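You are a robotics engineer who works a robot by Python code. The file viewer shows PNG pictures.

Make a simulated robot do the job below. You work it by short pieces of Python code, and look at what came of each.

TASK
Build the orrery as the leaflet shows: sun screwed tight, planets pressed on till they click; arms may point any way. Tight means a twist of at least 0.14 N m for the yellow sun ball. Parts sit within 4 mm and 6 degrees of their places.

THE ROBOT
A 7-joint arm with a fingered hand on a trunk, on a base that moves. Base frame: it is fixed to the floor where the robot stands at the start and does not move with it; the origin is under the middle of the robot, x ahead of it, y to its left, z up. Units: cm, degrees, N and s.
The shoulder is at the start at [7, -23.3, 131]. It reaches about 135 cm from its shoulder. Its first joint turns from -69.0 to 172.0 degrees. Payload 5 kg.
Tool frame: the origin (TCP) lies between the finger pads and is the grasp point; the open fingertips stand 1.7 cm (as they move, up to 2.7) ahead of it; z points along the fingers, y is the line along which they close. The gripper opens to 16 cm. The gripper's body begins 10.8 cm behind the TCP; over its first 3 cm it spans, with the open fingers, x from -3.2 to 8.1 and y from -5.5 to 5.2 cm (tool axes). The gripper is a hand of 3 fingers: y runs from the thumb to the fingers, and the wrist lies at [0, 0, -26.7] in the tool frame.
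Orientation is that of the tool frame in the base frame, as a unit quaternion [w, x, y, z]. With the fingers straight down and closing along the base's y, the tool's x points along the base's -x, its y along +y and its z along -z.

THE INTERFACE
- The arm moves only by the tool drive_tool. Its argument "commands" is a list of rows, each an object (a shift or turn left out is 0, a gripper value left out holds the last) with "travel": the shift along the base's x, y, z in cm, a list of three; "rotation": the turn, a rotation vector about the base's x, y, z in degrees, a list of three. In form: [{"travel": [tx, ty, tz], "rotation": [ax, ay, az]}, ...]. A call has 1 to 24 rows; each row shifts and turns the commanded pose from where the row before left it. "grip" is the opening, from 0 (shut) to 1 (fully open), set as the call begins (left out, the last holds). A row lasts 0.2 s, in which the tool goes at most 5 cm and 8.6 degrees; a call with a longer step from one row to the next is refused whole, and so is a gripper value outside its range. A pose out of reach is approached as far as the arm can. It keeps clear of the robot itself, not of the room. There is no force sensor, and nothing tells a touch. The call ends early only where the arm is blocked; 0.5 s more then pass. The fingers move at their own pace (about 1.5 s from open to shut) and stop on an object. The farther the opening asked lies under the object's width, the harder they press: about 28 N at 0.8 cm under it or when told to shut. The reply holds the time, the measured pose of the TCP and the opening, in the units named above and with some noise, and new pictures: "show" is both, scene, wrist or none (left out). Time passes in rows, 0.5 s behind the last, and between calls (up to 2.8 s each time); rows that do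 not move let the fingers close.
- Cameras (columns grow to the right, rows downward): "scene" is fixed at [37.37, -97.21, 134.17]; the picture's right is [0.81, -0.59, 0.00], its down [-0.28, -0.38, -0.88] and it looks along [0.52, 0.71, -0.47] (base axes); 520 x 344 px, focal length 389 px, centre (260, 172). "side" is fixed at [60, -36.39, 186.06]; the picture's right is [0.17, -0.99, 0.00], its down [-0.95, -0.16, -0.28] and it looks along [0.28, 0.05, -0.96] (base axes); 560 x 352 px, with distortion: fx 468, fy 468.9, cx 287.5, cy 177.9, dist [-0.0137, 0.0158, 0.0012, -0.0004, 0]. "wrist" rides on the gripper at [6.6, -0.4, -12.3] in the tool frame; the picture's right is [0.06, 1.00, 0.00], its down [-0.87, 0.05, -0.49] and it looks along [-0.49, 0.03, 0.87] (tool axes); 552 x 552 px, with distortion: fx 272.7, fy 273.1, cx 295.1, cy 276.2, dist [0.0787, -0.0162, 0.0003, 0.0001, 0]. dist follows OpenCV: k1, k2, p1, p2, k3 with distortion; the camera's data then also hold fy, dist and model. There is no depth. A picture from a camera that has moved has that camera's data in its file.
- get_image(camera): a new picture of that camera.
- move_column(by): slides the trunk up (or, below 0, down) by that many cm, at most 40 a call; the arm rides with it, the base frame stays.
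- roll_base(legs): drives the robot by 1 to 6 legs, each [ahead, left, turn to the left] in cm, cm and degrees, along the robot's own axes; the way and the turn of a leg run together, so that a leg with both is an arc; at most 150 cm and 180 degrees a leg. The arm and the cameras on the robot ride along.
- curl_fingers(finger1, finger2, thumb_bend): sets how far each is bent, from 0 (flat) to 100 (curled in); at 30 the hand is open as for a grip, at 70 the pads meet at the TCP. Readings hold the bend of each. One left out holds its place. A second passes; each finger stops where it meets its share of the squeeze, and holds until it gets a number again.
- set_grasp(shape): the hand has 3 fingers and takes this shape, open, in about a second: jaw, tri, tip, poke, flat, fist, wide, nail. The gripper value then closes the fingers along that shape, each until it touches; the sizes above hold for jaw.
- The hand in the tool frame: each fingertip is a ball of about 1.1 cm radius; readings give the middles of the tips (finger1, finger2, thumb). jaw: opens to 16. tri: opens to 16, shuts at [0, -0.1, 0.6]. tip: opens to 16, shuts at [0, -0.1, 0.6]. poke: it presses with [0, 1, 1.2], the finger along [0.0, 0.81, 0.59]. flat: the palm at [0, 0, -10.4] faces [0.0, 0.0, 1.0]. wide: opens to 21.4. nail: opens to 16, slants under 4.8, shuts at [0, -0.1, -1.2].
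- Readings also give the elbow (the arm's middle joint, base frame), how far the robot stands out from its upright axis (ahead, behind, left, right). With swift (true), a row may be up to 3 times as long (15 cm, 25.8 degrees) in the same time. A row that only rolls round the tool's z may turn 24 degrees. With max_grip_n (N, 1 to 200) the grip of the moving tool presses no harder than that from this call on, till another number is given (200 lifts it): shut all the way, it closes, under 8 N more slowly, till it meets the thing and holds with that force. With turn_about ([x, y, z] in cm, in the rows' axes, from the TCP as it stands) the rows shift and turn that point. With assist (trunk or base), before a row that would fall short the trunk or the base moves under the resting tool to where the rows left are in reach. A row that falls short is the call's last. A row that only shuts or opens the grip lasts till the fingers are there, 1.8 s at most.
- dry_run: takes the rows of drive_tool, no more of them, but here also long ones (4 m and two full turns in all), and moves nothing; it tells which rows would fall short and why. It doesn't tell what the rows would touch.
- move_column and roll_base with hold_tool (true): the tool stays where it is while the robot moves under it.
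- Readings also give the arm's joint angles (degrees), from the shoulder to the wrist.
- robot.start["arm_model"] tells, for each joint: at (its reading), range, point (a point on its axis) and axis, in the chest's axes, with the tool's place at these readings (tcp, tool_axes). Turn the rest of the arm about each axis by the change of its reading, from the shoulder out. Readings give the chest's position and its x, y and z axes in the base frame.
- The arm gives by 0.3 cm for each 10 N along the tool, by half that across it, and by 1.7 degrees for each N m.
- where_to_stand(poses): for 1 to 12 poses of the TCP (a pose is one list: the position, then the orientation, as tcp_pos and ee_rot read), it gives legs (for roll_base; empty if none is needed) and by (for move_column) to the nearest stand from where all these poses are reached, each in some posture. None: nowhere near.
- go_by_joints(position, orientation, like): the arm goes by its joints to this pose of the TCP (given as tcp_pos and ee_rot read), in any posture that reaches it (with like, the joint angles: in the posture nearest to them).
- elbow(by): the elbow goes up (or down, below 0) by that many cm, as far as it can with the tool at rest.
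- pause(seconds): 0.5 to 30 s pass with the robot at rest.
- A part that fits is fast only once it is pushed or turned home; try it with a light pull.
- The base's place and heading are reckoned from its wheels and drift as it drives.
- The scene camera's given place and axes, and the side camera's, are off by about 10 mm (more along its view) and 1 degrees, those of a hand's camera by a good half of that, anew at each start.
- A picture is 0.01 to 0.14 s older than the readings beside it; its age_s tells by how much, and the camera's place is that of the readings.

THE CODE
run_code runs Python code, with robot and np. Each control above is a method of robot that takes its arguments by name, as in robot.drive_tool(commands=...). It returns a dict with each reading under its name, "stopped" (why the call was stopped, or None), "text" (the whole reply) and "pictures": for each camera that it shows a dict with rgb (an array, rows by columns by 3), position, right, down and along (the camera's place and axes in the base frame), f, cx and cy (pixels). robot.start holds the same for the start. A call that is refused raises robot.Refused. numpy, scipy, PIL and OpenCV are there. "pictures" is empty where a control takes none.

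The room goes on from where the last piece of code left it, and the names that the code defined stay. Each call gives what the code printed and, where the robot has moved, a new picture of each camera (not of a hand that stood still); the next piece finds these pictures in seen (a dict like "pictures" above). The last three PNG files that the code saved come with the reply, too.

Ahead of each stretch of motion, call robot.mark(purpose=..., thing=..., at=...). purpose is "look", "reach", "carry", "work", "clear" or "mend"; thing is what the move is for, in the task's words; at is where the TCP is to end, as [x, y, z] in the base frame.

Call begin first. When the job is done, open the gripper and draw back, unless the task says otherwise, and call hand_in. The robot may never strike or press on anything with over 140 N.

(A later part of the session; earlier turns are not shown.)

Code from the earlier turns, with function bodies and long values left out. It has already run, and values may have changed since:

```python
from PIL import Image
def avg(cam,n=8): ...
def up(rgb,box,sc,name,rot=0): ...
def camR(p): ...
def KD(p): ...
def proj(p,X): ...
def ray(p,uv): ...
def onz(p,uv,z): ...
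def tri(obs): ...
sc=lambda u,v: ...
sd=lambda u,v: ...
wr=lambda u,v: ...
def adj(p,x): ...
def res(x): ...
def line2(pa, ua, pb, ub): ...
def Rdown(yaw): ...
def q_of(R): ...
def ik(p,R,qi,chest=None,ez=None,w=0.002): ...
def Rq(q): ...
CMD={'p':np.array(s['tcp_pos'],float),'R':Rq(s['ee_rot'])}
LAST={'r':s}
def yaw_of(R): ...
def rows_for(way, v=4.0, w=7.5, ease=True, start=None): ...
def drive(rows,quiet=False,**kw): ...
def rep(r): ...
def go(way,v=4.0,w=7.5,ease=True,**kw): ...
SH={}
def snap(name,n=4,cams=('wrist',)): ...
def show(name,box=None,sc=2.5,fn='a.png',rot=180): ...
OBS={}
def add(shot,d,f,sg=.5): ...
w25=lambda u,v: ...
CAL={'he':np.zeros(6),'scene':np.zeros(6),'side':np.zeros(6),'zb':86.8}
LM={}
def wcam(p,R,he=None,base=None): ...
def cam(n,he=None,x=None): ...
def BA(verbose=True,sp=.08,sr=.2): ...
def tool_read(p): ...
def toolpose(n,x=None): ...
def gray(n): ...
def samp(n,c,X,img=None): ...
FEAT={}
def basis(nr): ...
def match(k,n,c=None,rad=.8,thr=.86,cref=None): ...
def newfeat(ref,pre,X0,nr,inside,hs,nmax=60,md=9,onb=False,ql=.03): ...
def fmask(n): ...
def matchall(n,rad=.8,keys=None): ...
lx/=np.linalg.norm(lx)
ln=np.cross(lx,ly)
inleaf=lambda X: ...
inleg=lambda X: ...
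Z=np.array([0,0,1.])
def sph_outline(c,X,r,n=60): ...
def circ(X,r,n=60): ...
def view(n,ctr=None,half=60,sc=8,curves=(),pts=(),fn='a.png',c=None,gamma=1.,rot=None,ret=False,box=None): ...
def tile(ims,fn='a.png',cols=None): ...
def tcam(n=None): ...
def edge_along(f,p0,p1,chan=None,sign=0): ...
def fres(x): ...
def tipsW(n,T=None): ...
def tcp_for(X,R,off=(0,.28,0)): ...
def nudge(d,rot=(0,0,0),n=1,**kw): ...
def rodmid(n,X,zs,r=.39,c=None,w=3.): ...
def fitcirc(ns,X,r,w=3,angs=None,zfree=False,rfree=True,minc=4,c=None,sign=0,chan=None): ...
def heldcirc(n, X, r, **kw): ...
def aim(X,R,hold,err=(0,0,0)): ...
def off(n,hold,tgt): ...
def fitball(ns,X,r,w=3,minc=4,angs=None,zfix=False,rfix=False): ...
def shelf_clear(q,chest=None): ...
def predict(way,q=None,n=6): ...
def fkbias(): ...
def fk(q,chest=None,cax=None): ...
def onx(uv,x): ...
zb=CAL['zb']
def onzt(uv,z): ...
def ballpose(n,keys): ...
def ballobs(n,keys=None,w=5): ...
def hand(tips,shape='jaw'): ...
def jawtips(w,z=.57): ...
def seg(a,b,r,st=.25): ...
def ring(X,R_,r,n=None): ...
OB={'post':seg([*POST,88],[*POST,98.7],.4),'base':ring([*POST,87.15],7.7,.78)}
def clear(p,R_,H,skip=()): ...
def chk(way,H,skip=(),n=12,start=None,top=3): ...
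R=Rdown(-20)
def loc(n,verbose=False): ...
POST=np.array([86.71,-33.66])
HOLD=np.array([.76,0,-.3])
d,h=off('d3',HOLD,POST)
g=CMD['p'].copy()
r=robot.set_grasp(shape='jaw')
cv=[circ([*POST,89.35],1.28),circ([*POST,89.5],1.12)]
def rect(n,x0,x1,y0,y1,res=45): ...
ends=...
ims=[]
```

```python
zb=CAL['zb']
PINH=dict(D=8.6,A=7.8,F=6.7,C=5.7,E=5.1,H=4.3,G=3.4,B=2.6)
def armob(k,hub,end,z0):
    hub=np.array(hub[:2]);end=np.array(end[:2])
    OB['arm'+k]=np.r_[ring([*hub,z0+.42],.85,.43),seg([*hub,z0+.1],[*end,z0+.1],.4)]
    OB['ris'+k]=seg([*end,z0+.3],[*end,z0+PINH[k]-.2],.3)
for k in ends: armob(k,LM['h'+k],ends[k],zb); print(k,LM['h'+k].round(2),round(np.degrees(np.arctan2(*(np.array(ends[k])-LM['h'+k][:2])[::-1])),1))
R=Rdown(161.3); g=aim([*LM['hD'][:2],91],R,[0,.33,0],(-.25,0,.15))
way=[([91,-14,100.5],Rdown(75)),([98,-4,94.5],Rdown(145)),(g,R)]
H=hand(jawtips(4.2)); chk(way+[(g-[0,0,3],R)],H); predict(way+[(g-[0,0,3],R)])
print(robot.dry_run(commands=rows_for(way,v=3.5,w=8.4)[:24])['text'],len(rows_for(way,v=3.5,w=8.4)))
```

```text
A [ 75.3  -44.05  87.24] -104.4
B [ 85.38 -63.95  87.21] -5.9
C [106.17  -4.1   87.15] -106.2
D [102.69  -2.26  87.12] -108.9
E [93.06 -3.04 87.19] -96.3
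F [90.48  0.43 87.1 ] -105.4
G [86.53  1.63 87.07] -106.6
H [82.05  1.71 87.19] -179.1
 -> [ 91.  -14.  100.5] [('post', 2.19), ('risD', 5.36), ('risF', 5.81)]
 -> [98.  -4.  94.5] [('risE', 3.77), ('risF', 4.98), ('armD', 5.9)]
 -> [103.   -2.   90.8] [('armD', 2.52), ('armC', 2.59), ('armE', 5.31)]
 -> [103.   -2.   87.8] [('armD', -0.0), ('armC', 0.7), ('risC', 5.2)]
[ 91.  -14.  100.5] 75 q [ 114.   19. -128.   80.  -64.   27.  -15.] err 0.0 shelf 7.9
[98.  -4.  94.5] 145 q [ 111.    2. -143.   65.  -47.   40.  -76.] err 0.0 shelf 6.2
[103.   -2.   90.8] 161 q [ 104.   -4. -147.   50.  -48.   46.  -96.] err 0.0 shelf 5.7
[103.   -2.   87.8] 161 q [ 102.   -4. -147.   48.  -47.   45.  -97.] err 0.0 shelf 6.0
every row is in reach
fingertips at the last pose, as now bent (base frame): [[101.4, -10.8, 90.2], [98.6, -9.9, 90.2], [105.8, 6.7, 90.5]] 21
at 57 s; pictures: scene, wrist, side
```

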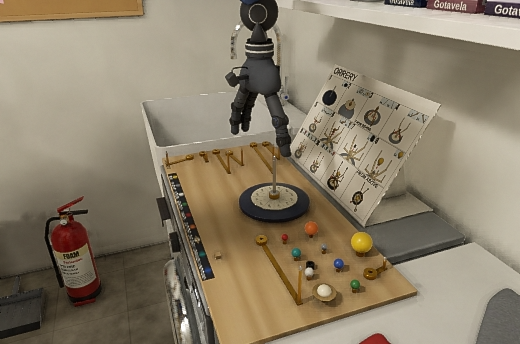

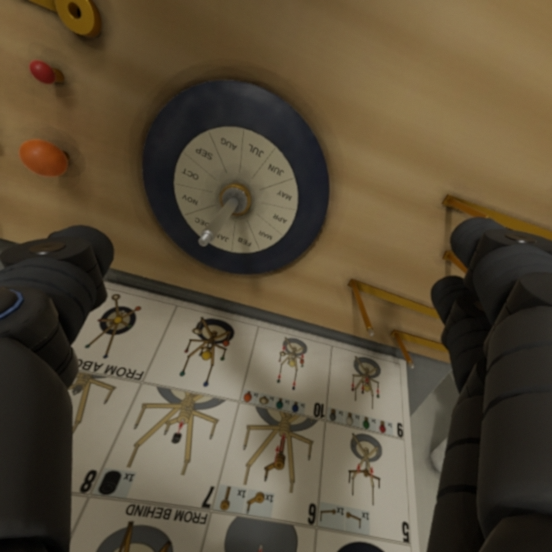

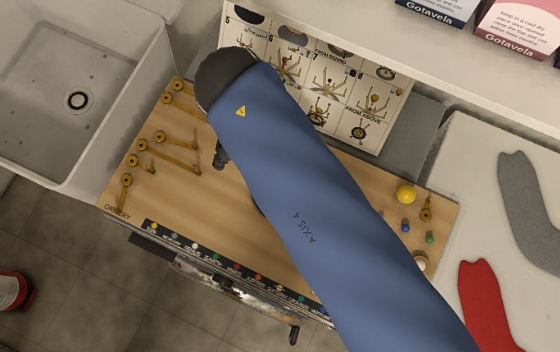

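```python
r=go(way[:1],v=3.5,w=8.4,grip=4.4/16)
snap('e1',4); loc('e1')
r=go(way[1:],v=3.5,w=8.4)
snap('e2',4,('wrist','scene')); loc('e2')
print('shelf',shelf_clear(np.array(r['joint angles']),r['chest position']))
cv=[circ(LM['h'+k],.42,20) for k in 'CDEFGH']
tile([view(n,box=(0,0,552,552),sc=1.35,curves=cv,gamma=.7,ret=True) for n in('e1','e2')])
```

```text
t 59.1 cmd [ 91.  -14.  100.5] tcp [90.84, -14.0, 100.62] err [-0.16  0.    0.12] rot err [ 0.23 -0.11 -0.02] yaw 75.0 grip 4.57 jaw
   q [114.2, 19.5, -127.5, 81.1, -64.3, 26.4, -14.7] tips [[1.47, 3.1, 0.62], [-1.51, 3.16, 0.69], [-0.03, -3.6, 0.55]] bend [60.0, 60.0, 58.0] chest [0.67, -0.27, 130.78]
e1 feats 6 0 tool [ 90.78 -14.1  100.69] -cmd [-0.22 -0.1   0.19] rot-cmd [ 0.38 -0.24 -0.12]
t 62.6 cmd [103.04  -1.95  90.85] tcp [102.91, -2.13, 90.71] err [-0.13 -0.18 -0.14] rot err [0.15 0.21 0.17] yaw 161.5 grip 4.31 jaw
   q [99.3, -1.7, -131.7, 43.2, -65.3, 36.3, -111.9] tips [[1.55, 3.21, 0.52], [-1.47, 3.23, 0.56], [0.01, -3.38, 0.48]] bend [59.0, 59.0, 59.0] chest [0.68, -0.3, 131.06]
e2 feats 1 0 tool [103.1   -1.98  90.82] -cmd [ 0.06 -0.03 -0.03] rot-cmd [0.19 0.33 0.19]
shelf 4.431499917765408
at 63 s; pictures: scene, wrist, side, a.png
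```

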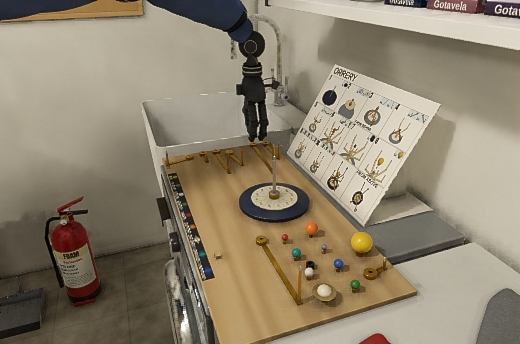

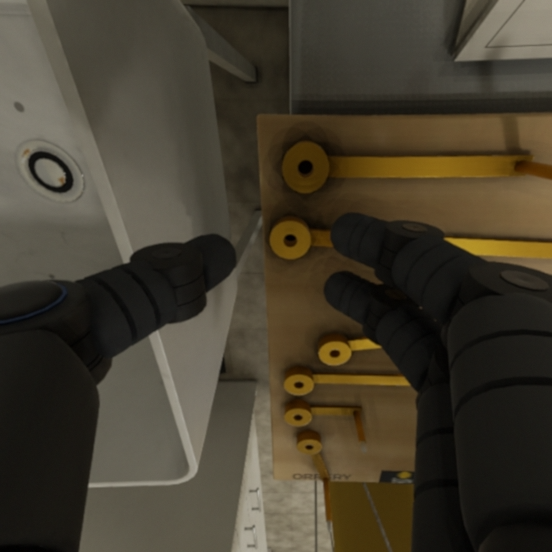

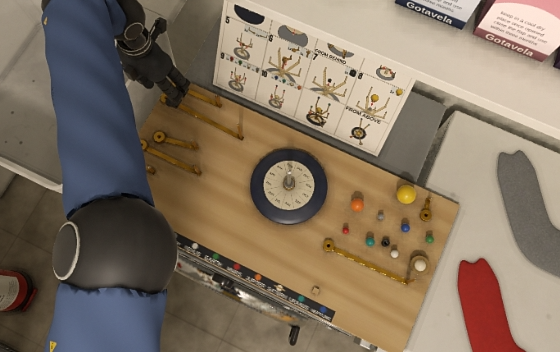

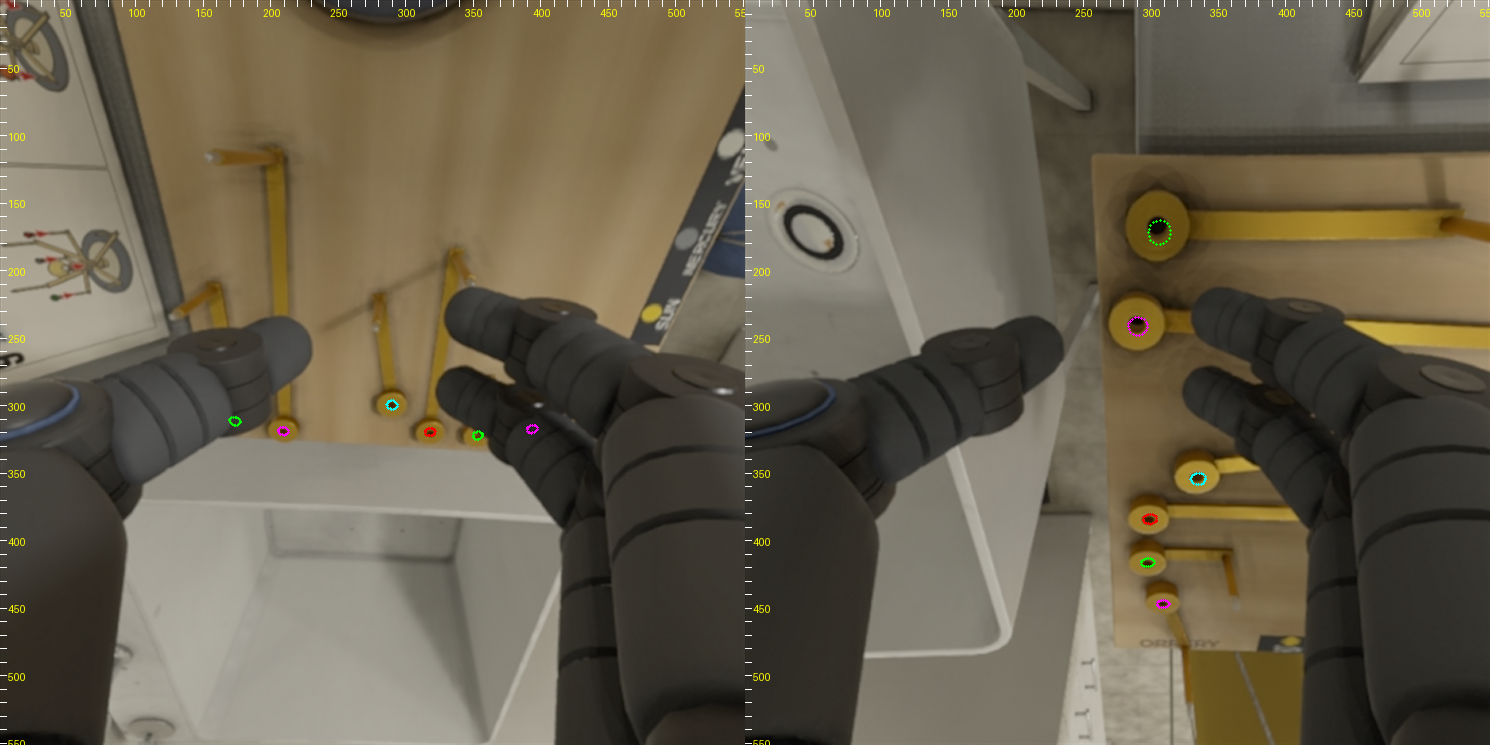

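```python
def hubobs(n,ks):
    for k in ks:
        X=LM['h'+k]
        try:
            Y,r1,e,m=fitcirc([n],X,.42,w=3.5,minc=2,sign=1,chan=[1,1,0]); Y,r1,e,m=fitcirc([n],Y,r1,w=2,minc=2,sign=1,chan=[1,1,0])
            print(n,k,(Y-X).round(2),round(r1,2),round(e,3),m)
            if m>45 and .33<r1<.5 and e<.03: OBS[(n,'h'+k)]=(*proj(cam(n),Y)[0],.35)
        except Exception as ex: print(n,k,'fail')
hubobs('e1','DEF'); hubobs('e2','CDEFGH'); hubobs('start','CDEFGH')
for n in('a1','b1','b2','b3','c1','d1','d2'): hubobs(n,'A')
BA(False); print(CAL['he'],CAL['zb']); print({k:(LM['h'+k]-[0,0,CAL['zb']]).round(2).tolist() for k in 'ACDEFGH'}); loc('e2')
X=LM['hD']; X2=LM['hC']
view('e2',box=(260,130,360,275),sc=8,curves=[circ(X,1.27),circ(X,.42,20),circ([*X[:2],CAL['zb']],1.27),circ(X2,1.27)],gamma=.7)
```

```text
e1 D [0.03 0.07 0.  ] 0.34 0.007 60
e1 E [0.02 0.03 0.  ] 0.34 0.011 60
e1 F [0.01 0.17 0.  ] 0.32 0.008 60
e2 C [0.18 0.03 0.  ] 0.39 0.01 60
e2 D [0.07 0.04 0.  ] 0.39 0.002 60
e2 E [0.13 0.05 0.  ] 0.37 0.004 60
e2 F [-0.03  0.1   0.  ] 0.36 0.005 60
e2 G [-0.12  0.05  0.  ] 0.36 0.004 60
e2 H [0.02 0.03 0.  ] 0.34 0.008 60
start C [ 0.08 -0.02  0.  ] 0.36 0.011 60
start D [0.05 0.01 0.  ] 0.34 0.015 60
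start E [0.01 0.01 0.  ] 0.3 0.007 60
start F [0.09 0.05 0.  ] 0.33 0.015 60
start G [0.09 0.   0.  ] 0.31 0.006 60
start H [-0.02  0.    0.  ] 0.31 0.01 60
a1 A [-0.   -0.02  0.  ] 0.34 0.011 60
b1 A [ 0.02 -0.06  0.  ] 0.37 0.006 60
b2 A [ 0.02 -0.07  0.  ] 0.38 0.004 60
b3 A [ 0.02 -0.06  0.  ] 0.39 0.005 60
c1 A [ 0.01 -0.04  0.  ] 0.37 0.007 60
d1 A [ 0.03 -0.07  0.  ] 0.39 0.002 60
d2 A [ 0.02 -0.06  0.  ] 0.39 0.004 60
[-0.723  0.769  0.869  0.073 -0.066  0.356] 86.34882140195666
{'A': [75.33, -44.11, 0.88], 'C': [106.29, -4.11, 0.79], 'D': [102.72, -2.26, 0.83], 'E': [93.12, -3.0, 0.81], 'F': [90.49, 0.49, 0.8], 'G': [86.53, 1.64, 0.81], 'H': [82.08, 1.74, 0.84]}
e2 feats 1 0 tool [103.04  -1.99  90.8 ] -cmd [-0.   -0.04 -0.05] rot-cmd [0.15 0.32 0.07]
at 63 s; pictures: a.png
```

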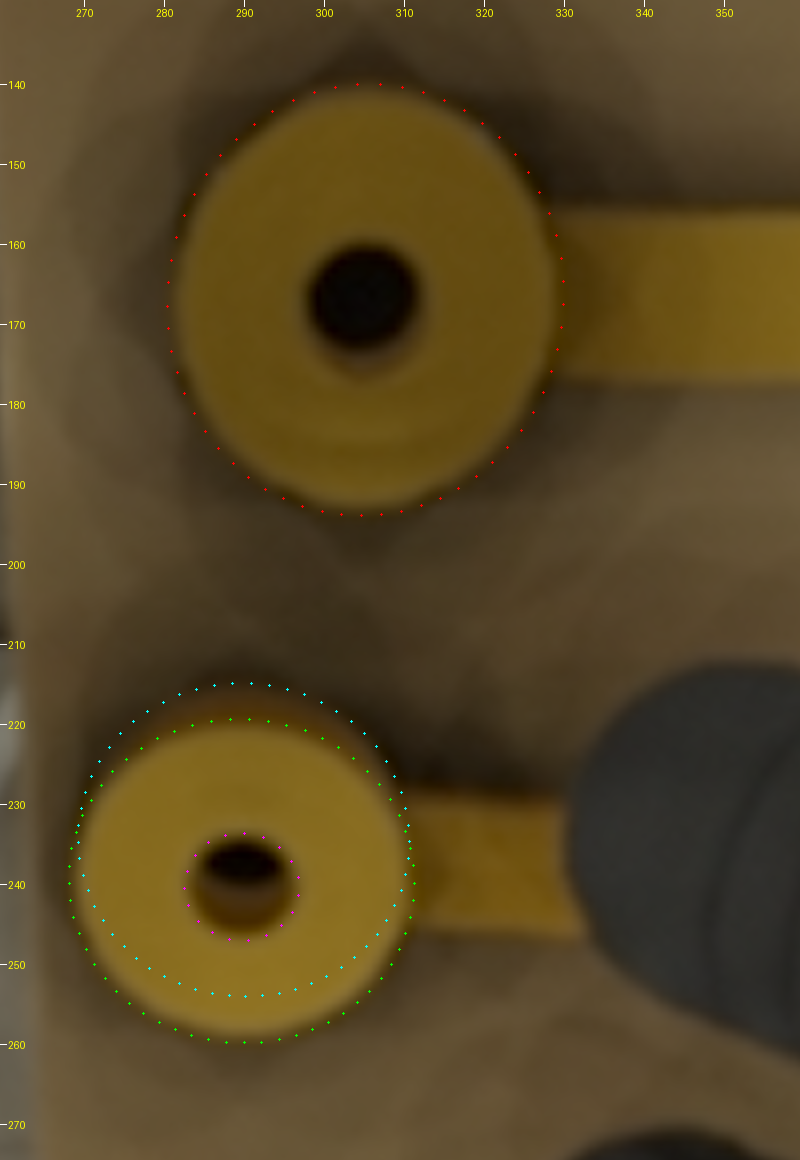

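```python
zb=CAL['zb']; p,R_=toolpose('e2'); X=LM['hD']; d=aim(X,R_,[0,.33,.8])-p
r=drive([{'travel':[d[0]/2,d[1]/2,-.9]},{'travel':[d[0]/2,d[1]/2,-1.2]},{'travel':[0,0,-.6]},{'travel':[0,0,-.35]}])
snap('e3',3); p,R_=toolpose('e3'); print(p,p-CMD['p'],R_.inv().apply(X-p))
r=nudge([0,0,0],n=7,grip=0,max_grip_n=20)
snap('e4',4,('wrist','scene')); print(toolpose('e4')[0])
for n in('e3','e4'): print(heldcirc(n,[0,.33,.85],.4,w=4,minc=2,sign=1,chan=[1,1,0]))
tile([view(n,(288,255),60,6,gamma=.6,ret=True) for n in('e3','e4')])
```

```text
t 63.7 cmd [102.84  -1.91  87.8 ] tcp [102.59, -1.78, 88.08] err [-0.25  0.13  0.28] rot err [0.02 0.11 0.17] yaw 161.5 grip 4.34 jaw
   q [96.7, -1.5, -128.6, 41.6, -67.1, 32.8, -113.9] tips [[1.55, 3.21, 0.52], [-1.47, 3.23, 0.56], [0.01, -3.38, 0.48]] bend [60.0, 59.0, 59.0] chest [0.65, -0.19, 130.78]
[102.734  -1.91   88.058] [-0.104 -0.001  0.258] [0.109 0.336 0.884]
t 66.3 cmd [102.84  -1.91  87.8 ] tcp [102.67, -1.88, 88.02] err [-0.17  0.03  0.22] rot err [ 0.02  0.11 -0.06] yaw 161.2 grip 1.14 jaw
   q [96.7, -1.3, -128.4, 41.8, -66.9, 32.5, -113.6] tips [[1.54, 2.13, 0.62], [-1.51, 1.82, 0.58], [0.01, -1.45, 0.48]] bend [65.0, 66.0, 69.0] chest [0.64, -0.2, 130.76]
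[102.83   -1.87   88.118]
(array([0.147, 0.341, 0.85 ]), np.float64(0.39442208790423106), np.float64(0.0035066001929179025), 60)
(array([0.086, 0.609, 0.85 ]), np.float64(0.37431105273996557), np.float64(0.01422625248895426), 30)
at 66 s; pictures: scene, wrist, side, a.png
```

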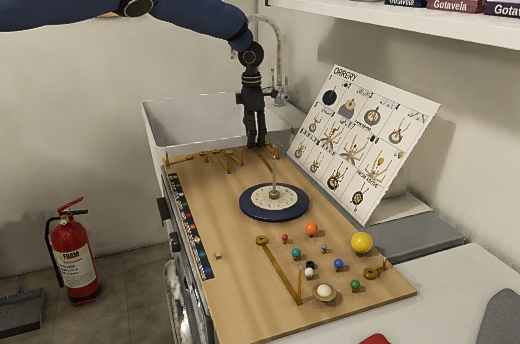

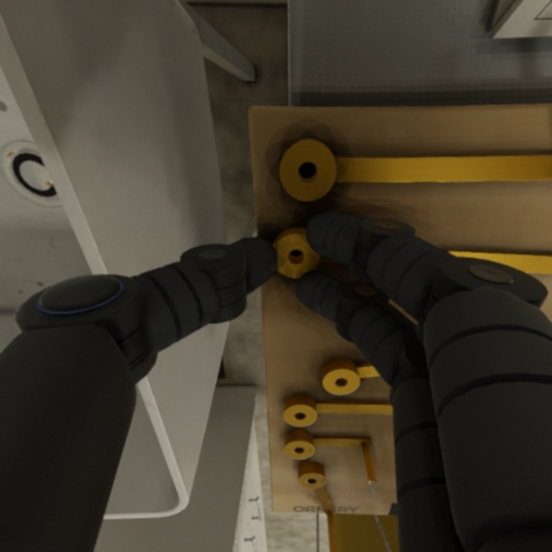

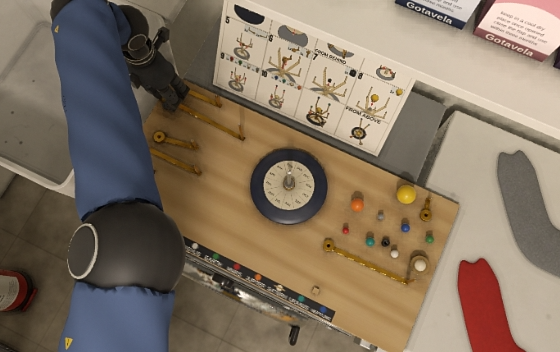

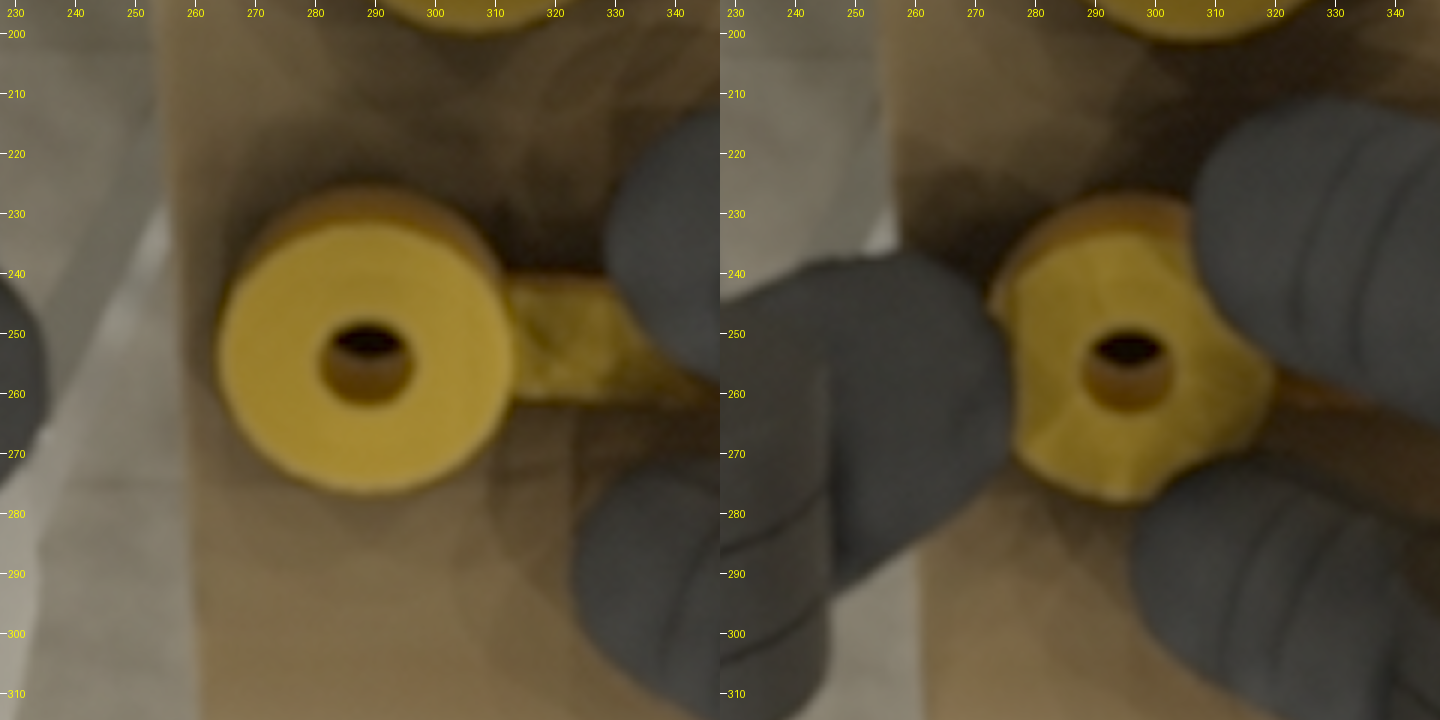

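```python
r=drive([{'travel':[0,0,z]} for z in(.2,.25,.3,.35,.4)])
snap('e5',4,('wrist','scene')); print(toolpose('e5')[0])
print(heldcirc('e5',[0,.6,.85],.4,w=4,minc=2,sign=1,chan=[1,1,0]))
tile([view(n,(288,255),60,6,gamma=.6,ret=True) for n in('e4','e5')]+[view(n,box=(235,125,295,185),sc=12,gamma=.7,ret=True) for n in('e4_scene','e5_scene')],cols=2)
```

```text
t 67.8 cmd [102.84  -1.91  89.3 ] tcp [102.5, -1.73, 89.48] err [-0.34  0.18  0.18] rot err [0.24 0.08 0.17] yaw 161.5 grip 0.21 jaw
   q [97.7, -0.9, -128.0, 42.8, -67.4, 32.7, -113.5] tips [[1.48, 1.43, 0.57], [-1.46, 1.39, 0.57], [-0.02, -0.82, 0.47]] bend [68.0, 69.0, 70.0] chest [0.86, -0.34, 130.79]
[102.58   -1.718  89.471]
(array([0.003, 0.706, 0.85 ]), np.float64(0.2981564442841716), np.float64(0.018239375997787494), 24)
at 68 s; pictures: scene, wrist, side, a.png
```

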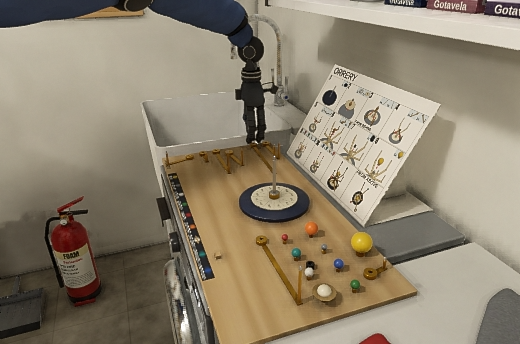

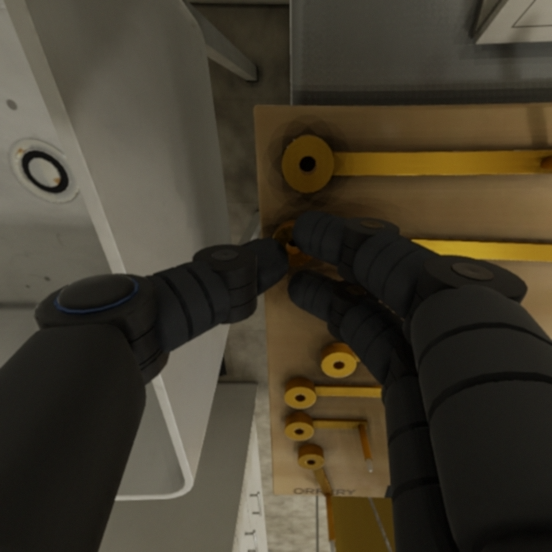

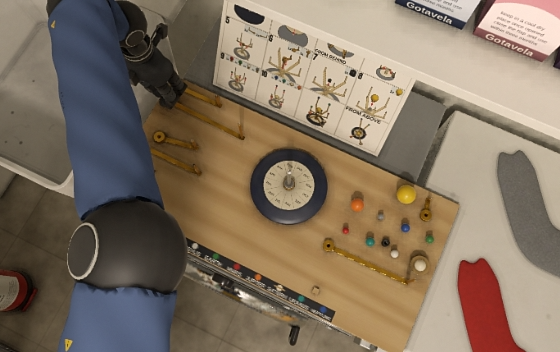

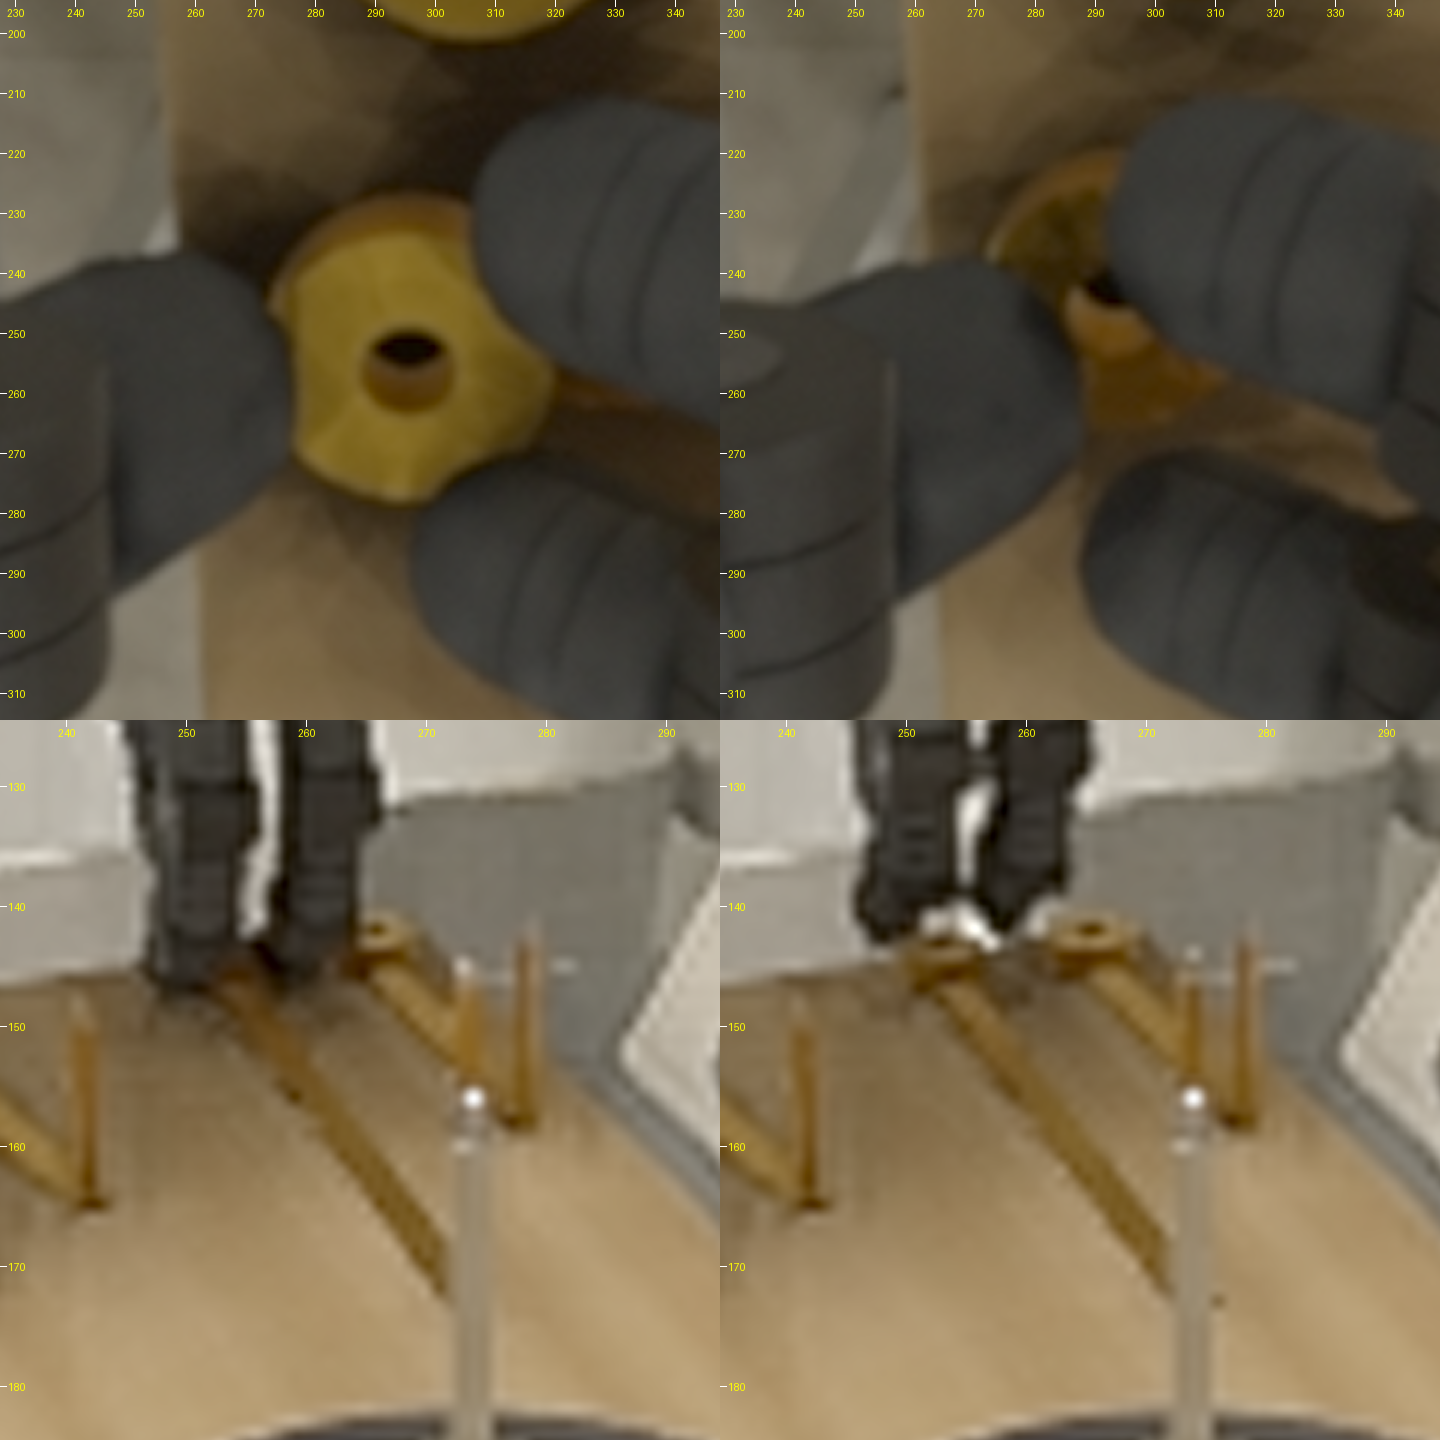

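```python
robot.mark(purpose='mend',thing='Neptune arm (longest)',at=[100.8,-7.8,86.1])
r=drive([{'travel':[-.2,-.5,.9]},{'travel':[-.2,-.5,.9]}],quiet=True)
r=robot.set_grasp(shape='nail'); LAST['r']=r; rep(r)
for kk in [kk for kk in OBS if kk[1]=='hD']: pass
snap('e6',4,('wrist','scene'))
def nailtips(w): return [[1.5,w/2+1.0,-1.2],[-1.5,w/2+1.0,-1.2],[0,-w/2-1.25,-1.25]]
LM['hD0']=LM['hD'].copy(); hubobs('e6','CEFGH'); matchall('e6'); BA(False)
HD,_,_,_=fitcirc(['e6'],LM['hD']+[-.1,-.3,0],.41,w=6,minc=2,sign=1,chan=[1,1,0]); HD,r1,_,_=fitcirc(['e6'],HD,.41,w=2.5,minc=2,sign=1,chan=[1,1,0]); print(HD,r1)
def baredges(n,hub,ang,ss,z,hw=.52,c=None,w=5):
    c=c or cam(n); a=np.radians(ang); e=np.array([np.cos(a),np.sin(a),0]); m=np.array([-e[1],e[0],0]); out=[]
    for s_ in ss:
        Y=np.array([hub[0],hub[1],z])+s_*e; o=[]
        for sg in(-1,1):
            q=proj(c,Y+sg*hw*m)[0]; d=q-proj(c,Y)[0]; L=np.linalg.norm(d); d/=L
            ed=edge_along(SH[n]['f32'],q-d*min(w,L*.9),q+d*w,chan=[.5,.5,-1.5],sign=-1)
            if ed and ed[1]>2: o.append((onz(c,ed[0],z)[0]-Y)@m)
        if len(o)==2: out.append((s_,np.mean(o),o[1]-o[0]))
    return np.array(out)
o=baredges('e6',HD,-108.9,np.arange(2,8,.4),zb+.25); print(o.T)
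view('e6',box=(240,120,552,320),sc=4.5,curves=[circ(HD,1.25),circ(HD,.41,20)],gamma=.7)
```

```text
t 69.8 cmd [102.44  -2.91  91.1 ] tcp [102.05, -2.71, 91.1] err [-0.39  0.2  -0.  ] rot err [0.24 0.08 0.17] yaw 161.5 grip 16.0 nail
   q [99.3, 0.9, -127.1, 45.9, -67.9, 31.9, -113.0] tips [[1.55, 8.46, 0.85], [-1.56, 8.46, 0.89], [-0.03, -8.72, 0.77]] bend [32.0, 32.0, 31.0] chest [0.86, -0.35, 130.79]
e6 C [0.   0.03 0.  ] 0.36 0.011 60
e6 E [-0.13  0.05  0.  ] 0.37 0.004 60
e6 F [-0.18  0.08  0.  ] 0.36 0.005 60
e6 G [-0.19  0.09  0.  ] 0.34 0.006 60
e6 H [-0.2   0.08  0.  ] 0.34 0.007 60
[102.521  -2.363  87.174] 0.3864415673036056
[[2.    2.4   2.8   3.2   3.6   4.    4.4   4.8   5.2   5.6   6.    6.4   6.8   7.2   7.6  ]
 [0.072 0.103 0.079 0.09  0.107 0.119 0.12  0.136 0.137 0.131 0.136 0.146 0.147 0.138 0.147]
 [1.046 1.013 1.082 1.035 1.034 1.068 1.013 1.035 0.986 1.033 1.027 1.    1.05  1.017 1.036]]
at 70 s; pictures: scene, wrist, side, a.png
```

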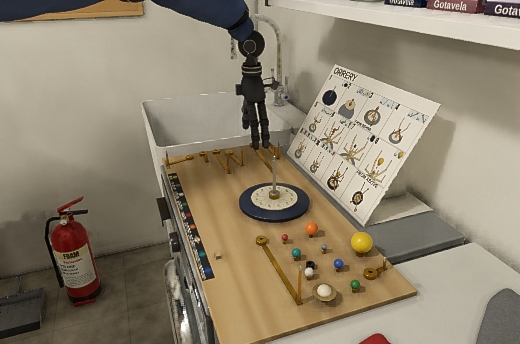

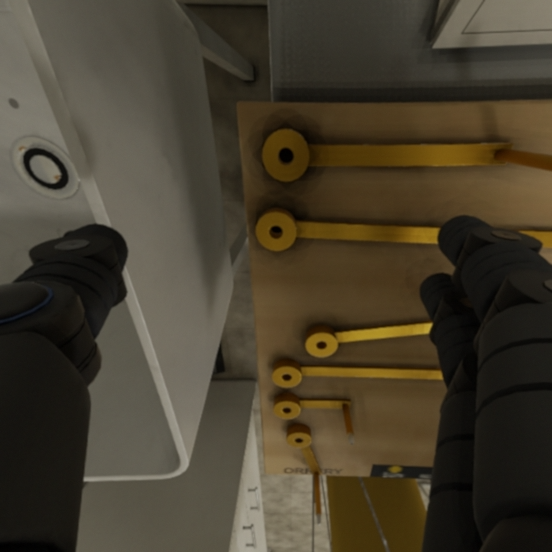

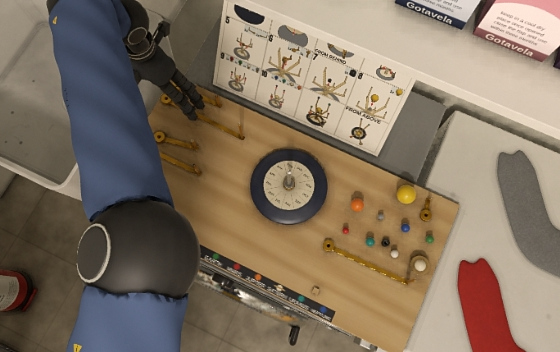

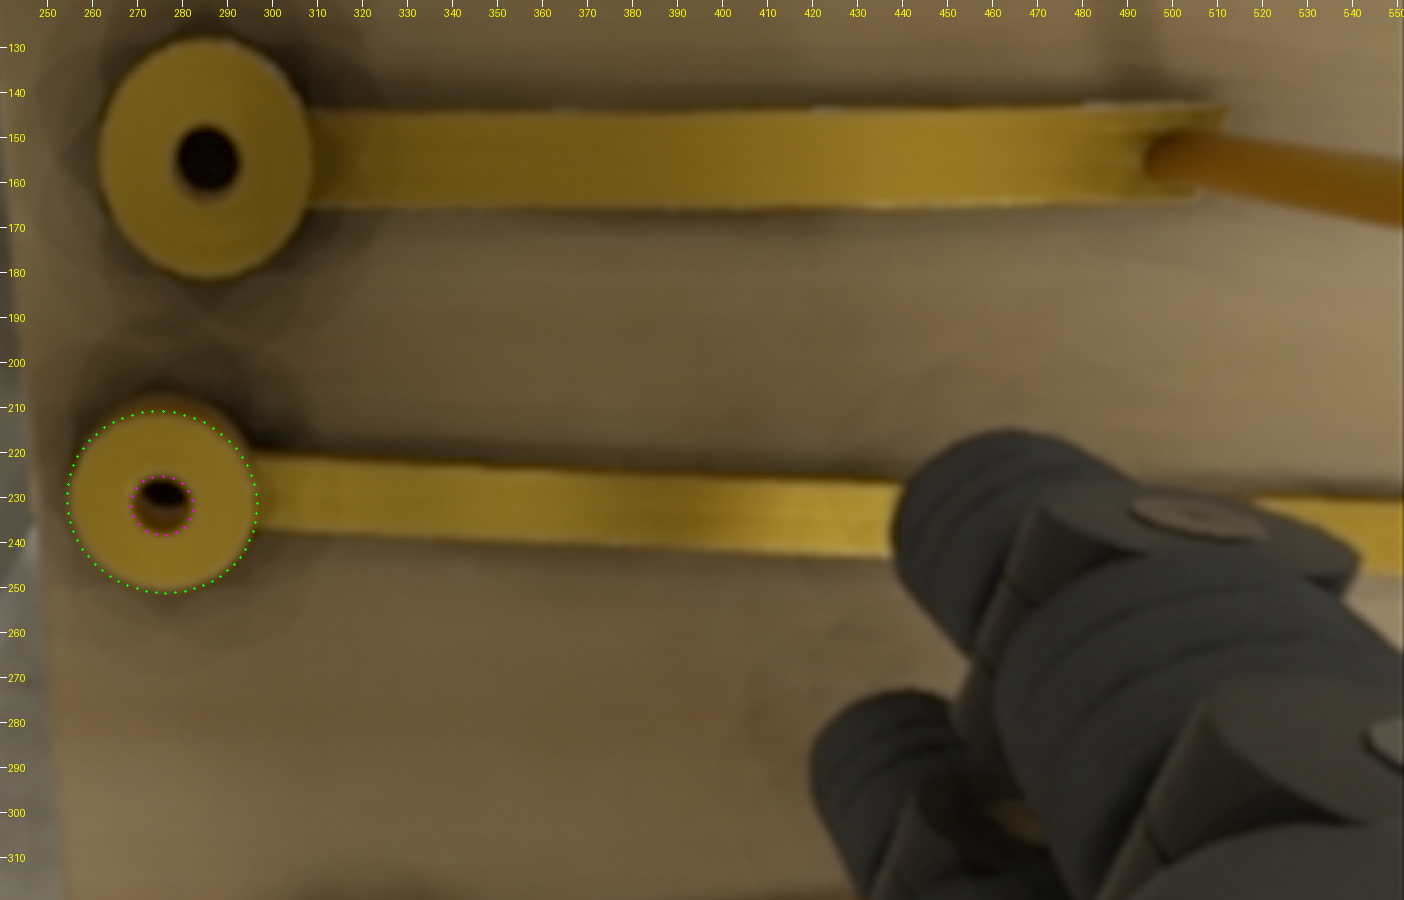

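```python
ANG=-108.2; e=np.array([np.cos(np.radians(ANG)),np.sin(np.radians(ANG)),0]); R=Rdown(ANG+180)
G=HD+6*e; g=aim([G[0],G[1],zb+.9],R,[0,0,0],(-.25,.1,.12))
way=[(g+[0,0,3],Rdown(90)),(g,R)]
chk(way,hand(nailtips(2.3),'nail'),skip=('armD',)); chk([(CMD['p']+[-.5,-2,0],Rdown(125))],hand(jawtips(12)),skip=('armD',)); predict(way)
r=go(way,v=2,w=8,grip=2.3/16)
snap('e7',4,('wrist','scene'))
p,R_=toolpose('e7'); print(p,p-CMD['p'],'shelf',shelf_clear(np.array(r['joint angles']),r['chest position']))
Ht=R_.inv().apply(HD-p); print(Ht,heldcirc('e7',Ht,.41,w=4,minc=2,sign=1,chan=[1,1,0]))
view('e7',box=(130,0,440,420),sc=3,curves=[circ(HD,1.25),circ(HD,.41,20),np.array([[*HD[:2],zb+.2]+s_*e+sg*.51*np.cross(Z,e) for s_ in np.arange(1.5,16,.3) for sg in(-1,1)])],gamma=.7)
```

```text
-> [100.9  -8.2  90.1] [('risE', 3.07), ('armC', 3.58), ('risC', 4.95)]
 -> [100.9  -8.2  87.1] [('armC', 0.77), ('leaflet', 2.66), ('risE', 2.72)]
 -> [101.9  -4.9  91.1] [('armC', 3.16), ('risC', 3.16), ('risE', 3.37)]
[100.9  -8.2  90.1] 90 q [  95.    9. -112.   49.  -77.   17.  -49.] err 0.0 shelf 1.9
[100.9  -8.2  87.1] 72 q [  92.    9. -109.   47.  -77.   14.  -32.] err 0.0 shelf 2.0
t 72.9 cmd [100.9   -8.16  87.13] tcp [100.59, -8.12, 87.12] err [-0.31  0.04 -0.01] rot err [-0.05 -0.32 -0.19] yaw 71.6 grip 2.2 nail
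   q [94.0, 8.5, -113.8, 49.7, -74.2, 17.3, -28.9] tips [[1.45, 2.05, -1.16], [-1.53, 2.12, -1.18], [0.02, -2.38, -1.33]] bend [70.0, 70.0, 55.0] chest [0.83, -0.35, 130.62]
[100.632  -8.21   87.357] [-0.265 -0.047  0.228] shelf 3.4180184283713215
[-6.144  0.038  0.182] (array([-6.202,  0.046,  0.182]), np.float64(0.38759580504037217), np.float64(0.005399371503721856), 60)
at 73 s; pictures: scene, wrist, side, a.png
```

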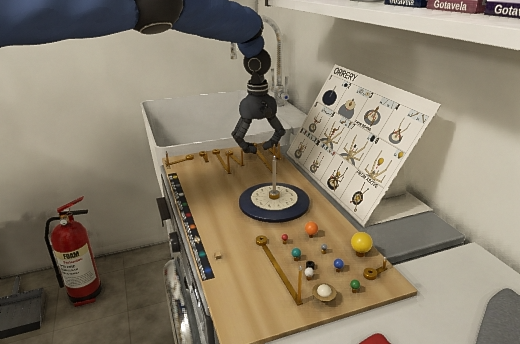

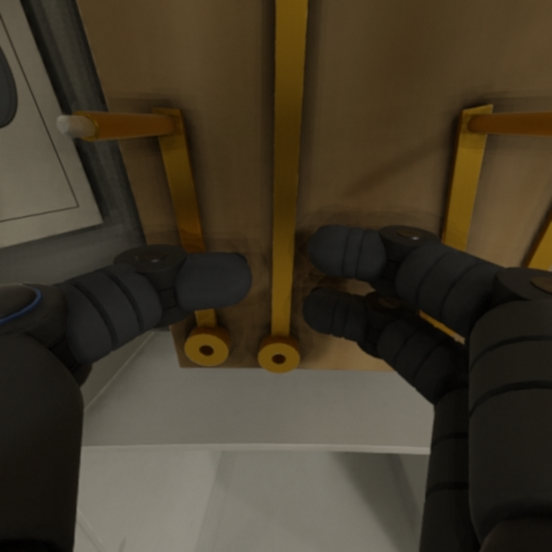

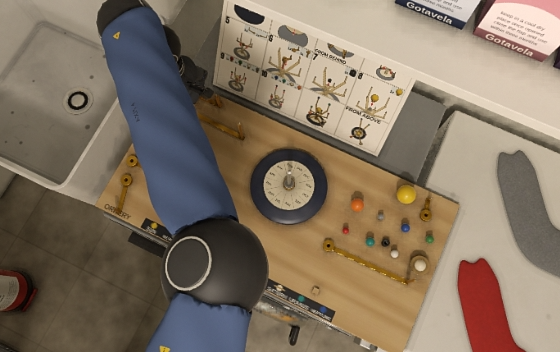

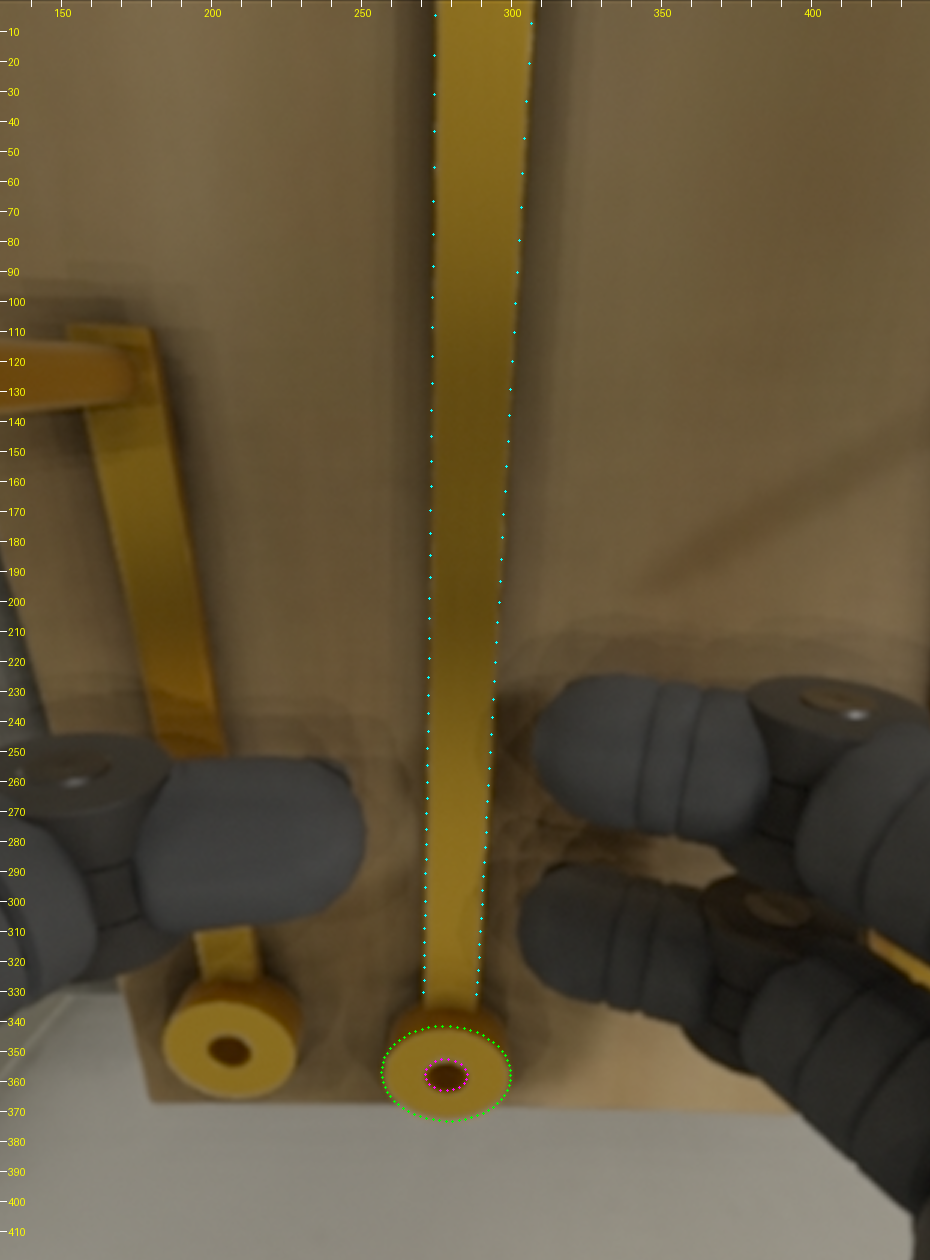

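```python
r=drive([{'travel':[-.08,0.03,-.6]},{'travel':[0,0,-.45]},{'travel':[0,0,-.3]}])
snap('e8',3); p,R_=toolpose('e8'); print(p,p-CMD['p'])
r=nudge([0,0,0],n=6,grip=0,max_grip_n=8)
snap('e9',4,('wrist','scene')); print(toolpose('e9')[0])
tile([view(n,box=(200,200,380,400),sc=4,gamma=.6,ret=True) for n in('e8','e9')])
```

```text
t 73.8 cmd [100.82  -8.13  85.78] tcp [100.61, -8.22, 86.05] err [-0.21 -0.09  0.27] rot err [-0.03 -0.16  0.06] yaw 71.9 grip 2.31 nail
   q [93.3, 8.4, -113.9, 49.2, -73.7, 17.1, -29.1] tips [[1.5, 2.18, -1.26], [-1.49, 2.21, -1.09], [-0.01, -2.3, -1.27]] bend [70.0, 70.0, 55.0] chest [0.64, -0.23, 130.6]
[100.502  -8.082  86.123] [-0.315  0.051  0.345]
t 75.5 cmd [100.82  -8.13  85.78] tcp [100.64, -8.21, 86.03] err [-0.18 -0.08  0.25] rot err [-0.03 -0.16  0.06] yaw 71.9 grip 0.31 nail
   q [93.2, 8.3, -114.0, 49.1, -73.7, 17.1, -29.2] tips [[1.51, 1.1, -1.19], [-1.46, 1.16, -1.16], [-0.02, -1.52, -1.27]] bend [74.0, 74.0, 60.0] chest [0.62, -0.22, 130.59]
[100.536  -8.068  86.111]
at 76 s; pictures: scene, wrist, side, a.png
```

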